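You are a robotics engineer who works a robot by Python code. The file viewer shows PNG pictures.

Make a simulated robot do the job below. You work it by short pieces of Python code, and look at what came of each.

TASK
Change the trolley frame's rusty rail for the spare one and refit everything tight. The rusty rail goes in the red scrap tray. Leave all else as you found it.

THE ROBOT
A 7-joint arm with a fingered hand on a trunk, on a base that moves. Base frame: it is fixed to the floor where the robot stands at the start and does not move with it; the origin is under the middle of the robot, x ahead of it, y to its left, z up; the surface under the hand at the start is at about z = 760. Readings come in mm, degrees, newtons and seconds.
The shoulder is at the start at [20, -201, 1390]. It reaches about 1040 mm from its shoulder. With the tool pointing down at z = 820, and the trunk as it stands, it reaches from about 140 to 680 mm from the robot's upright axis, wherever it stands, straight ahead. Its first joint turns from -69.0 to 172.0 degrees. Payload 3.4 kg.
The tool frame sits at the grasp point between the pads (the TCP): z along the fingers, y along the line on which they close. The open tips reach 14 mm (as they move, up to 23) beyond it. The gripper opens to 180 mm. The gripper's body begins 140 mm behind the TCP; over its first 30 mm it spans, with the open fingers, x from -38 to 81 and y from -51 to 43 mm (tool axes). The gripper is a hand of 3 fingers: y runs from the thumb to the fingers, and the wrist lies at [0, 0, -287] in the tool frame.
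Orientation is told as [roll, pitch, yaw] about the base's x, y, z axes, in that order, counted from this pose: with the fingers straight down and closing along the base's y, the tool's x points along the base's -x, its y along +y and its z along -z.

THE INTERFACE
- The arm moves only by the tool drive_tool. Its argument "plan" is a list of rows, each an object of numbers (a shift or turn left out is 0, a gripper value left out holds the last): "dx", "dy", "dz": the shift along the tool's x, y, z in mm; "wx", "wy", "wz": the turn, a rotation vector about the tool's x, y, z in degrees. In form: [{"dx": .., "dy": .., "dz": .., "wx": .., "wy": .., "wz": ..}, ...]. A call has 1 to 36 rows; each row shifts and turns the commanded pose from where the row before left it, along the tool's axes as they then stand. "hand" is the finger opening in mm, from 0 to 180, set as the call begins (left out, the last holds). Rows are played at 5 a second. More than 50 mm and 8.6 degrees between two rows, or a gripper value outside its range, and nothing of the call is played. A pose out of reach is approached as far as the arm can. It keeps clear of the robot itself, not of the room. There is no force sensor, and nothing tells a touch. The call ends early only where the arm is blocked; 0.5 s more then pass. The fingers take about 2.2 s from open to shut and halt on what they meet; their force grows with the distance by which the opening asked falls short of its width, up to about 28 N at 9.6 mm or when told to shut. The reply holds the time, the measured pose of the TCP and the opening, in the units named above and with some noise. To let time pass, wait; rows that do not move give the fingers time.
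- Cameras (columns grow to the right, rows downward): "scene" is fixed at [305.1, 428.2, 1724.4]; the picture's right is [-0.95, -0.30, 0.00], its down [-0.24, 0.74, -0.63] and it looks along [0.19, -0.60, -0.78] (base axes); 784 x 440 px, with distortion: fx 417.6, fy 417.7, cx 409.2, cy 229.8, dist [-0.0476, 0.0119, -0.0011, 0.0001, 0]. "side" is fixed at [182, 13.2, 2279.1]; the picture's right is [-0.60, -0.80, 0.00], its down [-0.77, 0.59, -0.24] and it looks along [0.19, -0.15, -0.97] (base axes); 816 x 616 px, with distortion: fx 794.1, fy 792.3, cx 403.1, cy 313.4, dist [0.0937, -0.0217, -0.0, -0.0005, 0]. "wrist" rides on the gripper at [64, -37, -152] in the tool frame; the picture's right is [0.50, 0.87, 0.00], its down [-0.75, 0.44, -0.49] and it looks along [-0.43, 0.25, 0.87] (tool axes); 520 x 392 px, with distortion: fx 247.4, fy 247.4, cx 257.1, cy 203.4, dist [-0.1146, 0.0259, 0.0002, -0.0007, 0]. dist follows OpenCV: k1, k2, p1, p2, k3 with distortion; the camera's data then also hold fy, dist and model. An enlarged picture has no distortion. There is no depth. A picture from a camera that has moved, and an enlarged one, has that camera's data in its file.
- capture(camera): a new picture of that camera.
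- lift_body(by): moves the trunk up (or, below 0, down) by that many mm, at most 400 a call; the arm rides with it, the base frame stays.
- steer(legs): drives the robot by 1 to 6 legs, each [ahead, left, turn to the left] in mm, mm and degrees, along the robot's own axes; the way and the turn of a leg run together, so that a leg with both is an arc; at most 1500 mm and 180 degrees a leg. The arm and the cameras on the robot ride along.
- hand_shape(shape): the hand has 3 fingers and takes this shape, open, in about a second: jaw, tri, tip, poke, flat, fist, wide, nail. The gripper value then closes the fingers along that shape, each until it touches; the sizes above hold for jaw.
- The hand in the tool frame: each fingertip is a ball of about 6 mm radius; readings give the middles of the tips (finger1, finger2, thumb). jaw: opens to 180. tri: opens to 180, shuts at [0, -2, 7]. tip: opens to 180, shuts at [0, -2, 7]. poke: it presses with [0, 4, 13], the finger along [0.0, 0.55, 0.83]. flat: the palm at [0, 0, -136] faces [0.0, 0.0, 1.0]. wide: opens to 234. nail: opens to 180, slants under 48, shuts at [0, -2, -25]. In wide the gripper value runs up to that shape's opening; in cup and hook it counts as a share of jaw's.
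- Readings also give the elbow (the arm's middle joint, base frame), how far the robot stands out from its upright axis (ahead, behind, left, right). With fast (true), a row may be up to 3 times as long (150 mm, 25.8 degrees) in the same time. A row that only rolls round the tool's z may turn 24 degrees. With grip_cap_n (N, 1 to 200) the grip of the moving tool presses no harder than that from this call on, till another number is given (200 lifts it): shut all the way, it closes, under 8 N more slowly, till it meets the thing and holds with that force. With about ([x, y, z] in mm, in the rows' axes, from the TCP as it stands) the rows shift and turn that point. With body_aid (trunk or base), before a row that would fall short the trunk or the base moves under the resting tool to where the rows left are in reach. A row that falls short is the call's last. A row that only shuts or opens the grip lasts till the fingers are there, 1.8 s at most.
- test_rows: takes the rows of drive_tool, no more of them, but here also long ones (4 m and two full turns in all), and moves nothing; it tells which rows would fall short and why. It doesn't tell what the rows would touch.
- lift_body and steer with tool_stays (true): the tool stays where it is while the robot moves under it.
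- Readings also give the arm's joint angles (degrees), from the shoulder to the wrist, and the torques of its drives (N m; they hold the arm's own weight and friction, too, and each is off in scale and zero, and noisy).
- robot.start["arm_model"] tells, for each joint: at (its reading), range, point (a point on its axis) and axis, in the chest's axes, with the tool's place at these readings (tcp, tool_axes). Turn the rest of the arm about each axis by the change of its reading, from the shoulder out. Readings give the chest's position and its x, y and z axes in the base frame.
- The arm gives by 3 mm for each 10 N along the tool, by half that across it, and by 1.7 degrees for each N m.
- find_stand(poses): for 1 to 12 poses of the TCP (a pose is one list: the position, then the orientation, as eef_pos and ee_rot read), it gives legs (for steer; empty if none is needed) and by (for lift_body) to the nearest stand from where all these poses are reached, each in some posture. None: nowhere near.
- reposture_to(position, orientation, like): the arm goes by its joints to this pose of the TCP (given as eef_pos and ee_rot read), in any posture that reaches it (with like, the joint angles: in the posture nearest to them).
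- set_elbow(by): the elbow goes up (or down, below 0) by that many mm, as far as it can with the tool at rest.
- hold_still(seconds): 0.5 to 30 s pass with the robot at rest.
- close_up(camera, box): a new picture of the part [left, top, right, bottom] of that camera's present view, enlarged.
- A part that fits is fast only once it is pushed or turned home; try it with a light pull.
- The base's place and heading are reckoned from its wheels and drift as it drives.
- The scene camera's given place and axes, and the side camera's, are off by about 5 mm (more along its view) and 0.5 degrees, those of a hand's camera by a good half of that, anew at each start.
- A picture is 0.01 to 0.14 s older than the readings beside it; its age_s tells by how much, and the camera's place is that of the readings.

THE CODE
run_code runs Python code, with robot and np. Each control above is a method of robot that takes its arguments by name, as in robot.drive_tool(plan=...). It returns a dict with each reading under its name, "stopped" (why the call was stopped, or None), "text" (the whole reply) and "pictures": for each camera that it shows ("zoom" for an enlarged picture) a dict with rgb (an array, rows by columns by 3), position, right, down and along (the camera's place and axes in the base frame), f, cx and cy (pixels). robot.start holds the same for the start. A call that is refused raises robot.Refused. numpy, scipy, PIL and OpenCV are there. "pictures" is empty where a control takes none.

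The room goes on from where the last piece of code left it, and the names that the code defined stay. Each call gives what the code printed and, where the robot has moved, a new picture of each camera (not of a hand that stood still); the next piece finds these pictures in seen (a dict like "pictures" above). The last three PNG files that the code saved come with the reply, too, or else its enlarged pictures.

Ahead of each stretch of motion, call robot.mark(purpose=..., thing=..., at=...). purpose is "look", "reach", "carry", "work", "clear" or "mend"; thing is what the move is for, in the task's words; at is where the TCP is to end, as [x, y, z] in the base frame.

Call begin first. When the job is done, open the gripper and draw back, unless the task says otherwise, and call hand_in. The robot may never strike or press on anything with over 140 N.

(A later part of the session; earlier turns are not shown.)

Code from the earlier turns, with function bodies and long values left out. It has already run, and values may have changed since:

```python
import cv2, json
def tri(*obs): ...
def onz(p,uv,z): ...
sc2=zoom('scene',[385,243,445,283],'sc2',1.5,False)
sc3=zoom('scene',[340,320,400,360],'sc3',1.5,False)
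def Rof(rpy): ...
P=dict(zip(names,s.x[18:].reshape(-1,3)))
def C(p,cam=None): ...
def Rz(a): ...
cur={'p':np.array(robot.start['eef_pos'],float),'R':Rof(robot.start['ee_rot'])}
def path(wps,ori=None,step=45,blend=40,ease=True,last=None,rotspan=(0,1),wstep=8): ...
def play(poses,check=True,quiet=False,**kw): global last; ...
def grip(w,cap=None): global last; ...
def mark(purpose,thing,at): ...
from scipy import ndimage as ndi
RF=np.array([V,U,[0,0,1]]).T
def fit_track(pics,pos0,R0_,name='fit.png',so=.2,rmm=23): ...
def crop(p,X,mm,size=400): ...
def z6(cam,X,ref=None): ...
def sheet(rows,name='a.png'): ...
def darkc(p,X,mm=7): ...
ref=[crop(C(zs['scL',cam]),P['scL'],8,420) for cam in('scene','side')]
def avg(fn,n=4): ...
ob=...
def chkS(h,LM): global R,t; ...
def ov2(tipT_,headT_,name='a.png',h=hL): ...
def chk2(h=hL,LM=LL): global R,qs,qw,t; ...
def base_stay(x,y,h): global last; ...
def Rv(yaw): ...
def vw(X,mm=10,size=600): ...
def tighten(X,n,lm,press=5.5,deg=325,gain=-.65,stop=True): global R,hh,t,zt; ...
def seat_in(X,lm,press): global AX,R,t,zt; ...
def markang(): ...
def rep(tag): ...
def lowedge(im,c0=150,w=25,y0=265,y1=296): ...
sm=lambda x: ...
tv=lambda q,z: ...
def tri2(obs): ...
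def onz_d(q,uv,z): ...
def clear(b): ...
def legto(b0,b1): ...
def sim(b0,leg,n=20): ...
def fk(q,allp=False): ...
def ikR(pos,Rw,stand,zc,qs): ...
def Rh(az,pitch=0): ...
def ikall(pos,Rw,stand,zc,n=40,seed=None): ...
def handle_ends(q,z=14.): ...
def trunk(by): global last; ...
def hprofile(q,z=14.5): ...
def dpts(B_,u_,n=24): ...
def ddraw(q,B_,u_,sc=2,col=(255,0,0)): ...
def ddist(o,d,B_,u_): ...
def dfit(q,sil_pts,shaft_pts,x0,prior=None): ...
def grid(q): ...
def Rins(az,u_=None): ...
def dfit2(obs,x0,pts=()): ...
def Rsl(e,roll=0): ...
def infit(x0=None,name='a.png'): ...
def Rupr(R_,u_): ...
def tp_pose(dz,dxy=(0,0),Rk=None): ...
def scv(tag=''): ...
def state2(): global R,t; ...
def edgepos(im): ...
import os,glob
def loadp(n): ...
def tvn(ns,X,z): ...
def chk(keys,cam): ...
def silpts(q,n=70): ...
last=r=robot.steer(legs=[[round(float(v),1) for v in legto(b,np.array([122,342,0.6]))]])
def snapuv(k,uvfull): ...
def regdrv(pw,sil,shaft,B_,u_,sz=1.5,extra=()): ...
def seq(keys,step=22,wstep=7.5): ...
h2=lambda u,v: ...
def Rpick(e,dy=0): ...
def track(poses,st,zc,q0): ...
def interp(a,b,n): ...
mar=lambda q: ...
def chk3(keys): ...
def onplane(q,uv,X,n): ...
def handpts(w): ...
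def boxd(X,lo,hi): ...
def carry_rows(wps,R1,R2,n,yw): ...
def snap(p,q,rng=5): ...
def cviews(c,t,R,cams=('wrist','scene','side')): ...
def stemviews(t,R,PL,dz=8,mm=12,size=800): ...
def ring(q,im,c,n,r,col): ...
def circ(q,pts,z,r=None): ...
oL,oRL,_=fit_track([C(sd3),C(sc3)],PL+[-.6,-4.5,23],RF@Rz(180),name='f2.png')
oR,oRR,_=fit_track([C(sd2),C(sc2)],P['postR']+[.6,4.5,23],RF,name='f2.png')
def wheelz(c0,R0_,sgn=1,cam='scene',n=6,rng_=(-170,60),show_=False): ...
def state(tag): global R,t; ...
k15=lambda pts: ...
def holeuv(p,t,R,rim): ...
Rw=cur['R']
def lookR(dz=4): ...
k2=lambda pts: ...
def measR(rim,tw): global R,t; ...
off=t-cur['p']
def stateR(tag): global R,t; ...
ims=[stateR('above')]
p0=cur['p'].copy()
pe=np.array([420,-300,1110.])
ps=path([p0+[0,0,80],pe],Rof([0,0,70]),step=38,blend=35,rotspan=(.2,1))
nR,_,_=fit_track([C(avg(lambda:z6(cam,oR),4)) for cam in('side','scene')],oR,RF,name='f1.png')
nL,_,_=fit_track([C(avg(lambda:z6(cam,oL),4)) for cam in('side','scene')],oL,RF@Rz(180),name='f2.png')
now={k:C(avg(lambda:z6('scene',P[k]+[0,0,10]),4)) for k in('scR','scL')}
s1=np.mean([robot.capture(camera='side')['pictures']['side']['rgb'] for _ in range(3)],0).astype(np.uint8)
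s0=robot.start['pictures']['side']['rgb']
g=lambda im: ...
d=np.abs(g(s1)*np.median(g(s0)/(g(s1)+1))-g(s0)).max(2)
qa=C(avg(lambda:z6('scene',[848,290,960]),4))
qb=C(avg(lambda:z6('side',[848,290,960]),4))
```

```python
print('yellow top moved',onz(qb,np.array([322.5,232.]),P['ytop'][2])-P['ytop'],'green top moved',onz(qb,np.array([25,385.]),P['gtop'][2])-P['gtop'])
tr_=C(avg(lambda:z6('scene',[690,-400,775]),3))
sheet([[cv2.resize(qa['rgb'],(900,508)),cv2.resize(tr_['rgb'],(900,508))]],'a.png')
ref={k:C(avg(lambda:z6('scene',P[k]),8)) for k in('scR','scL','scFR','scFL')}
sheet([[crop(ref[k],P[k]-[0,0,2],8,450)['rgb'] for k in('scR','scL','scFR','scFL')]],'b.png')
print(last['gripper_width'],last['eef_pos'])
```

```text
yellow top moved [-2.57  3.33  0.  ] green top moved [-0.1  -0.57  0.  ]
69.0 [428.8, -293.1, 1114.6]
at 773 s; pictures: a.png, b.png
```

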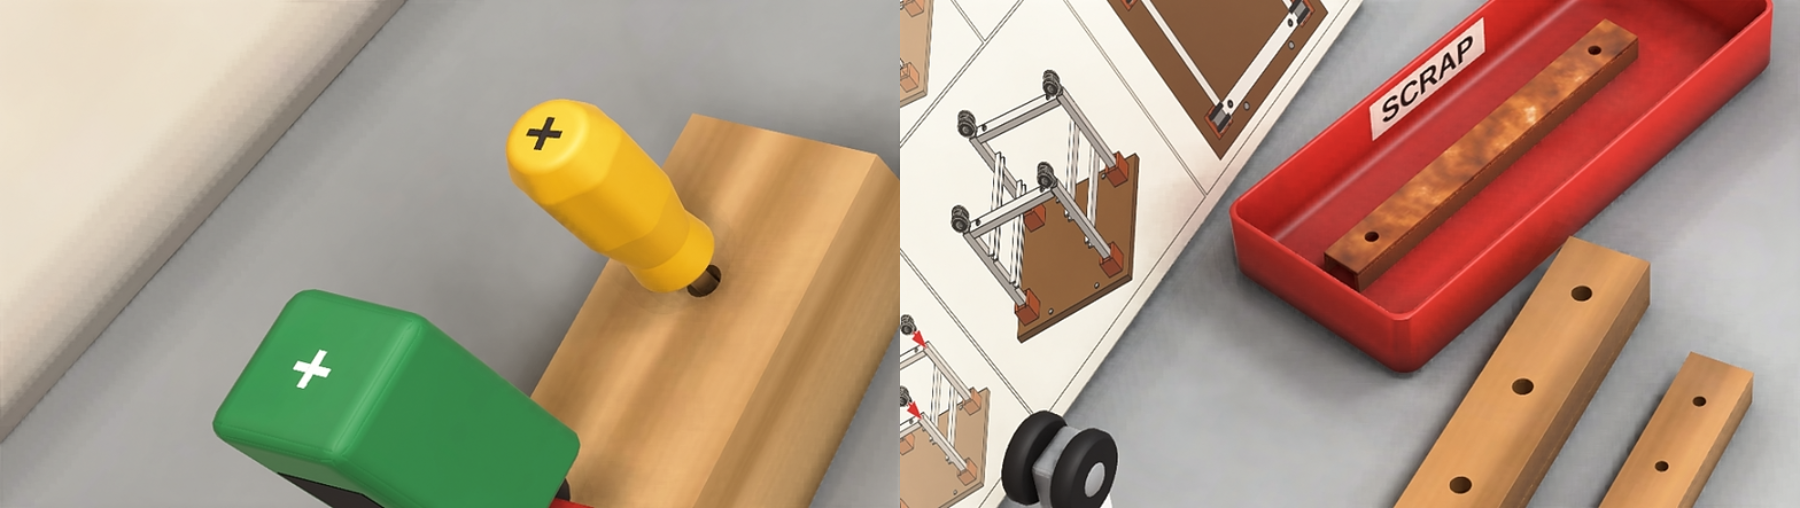

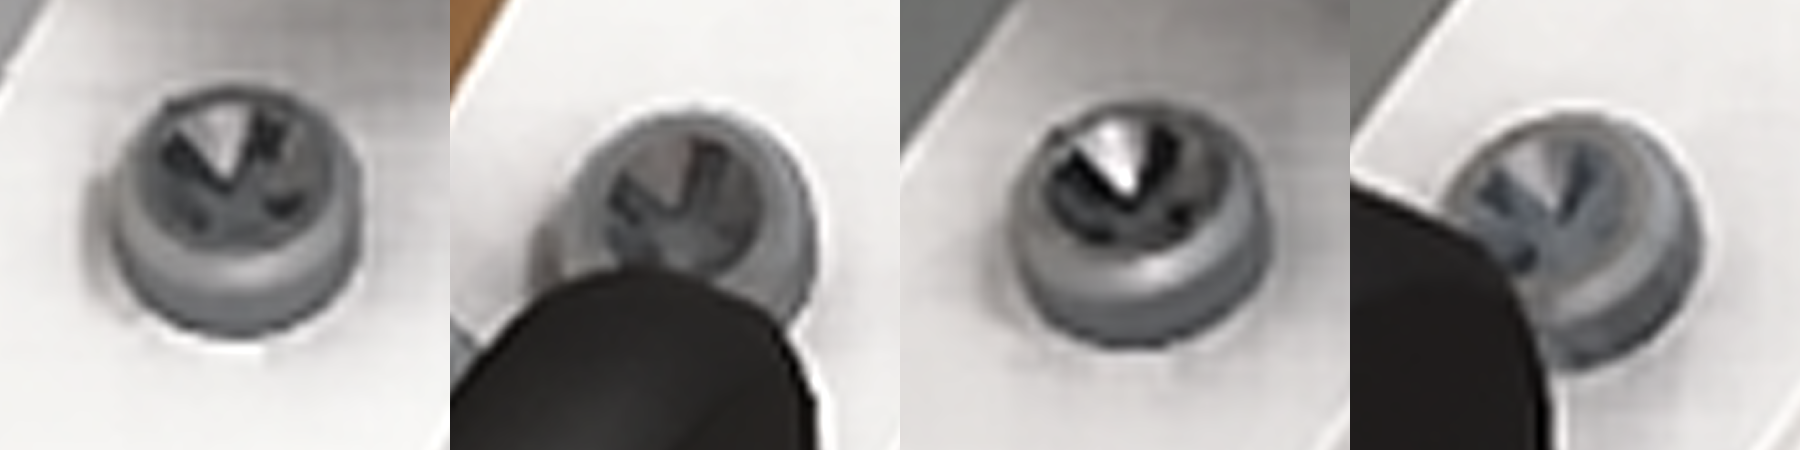

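Request:
hand_in()

```text
Handed in.
```

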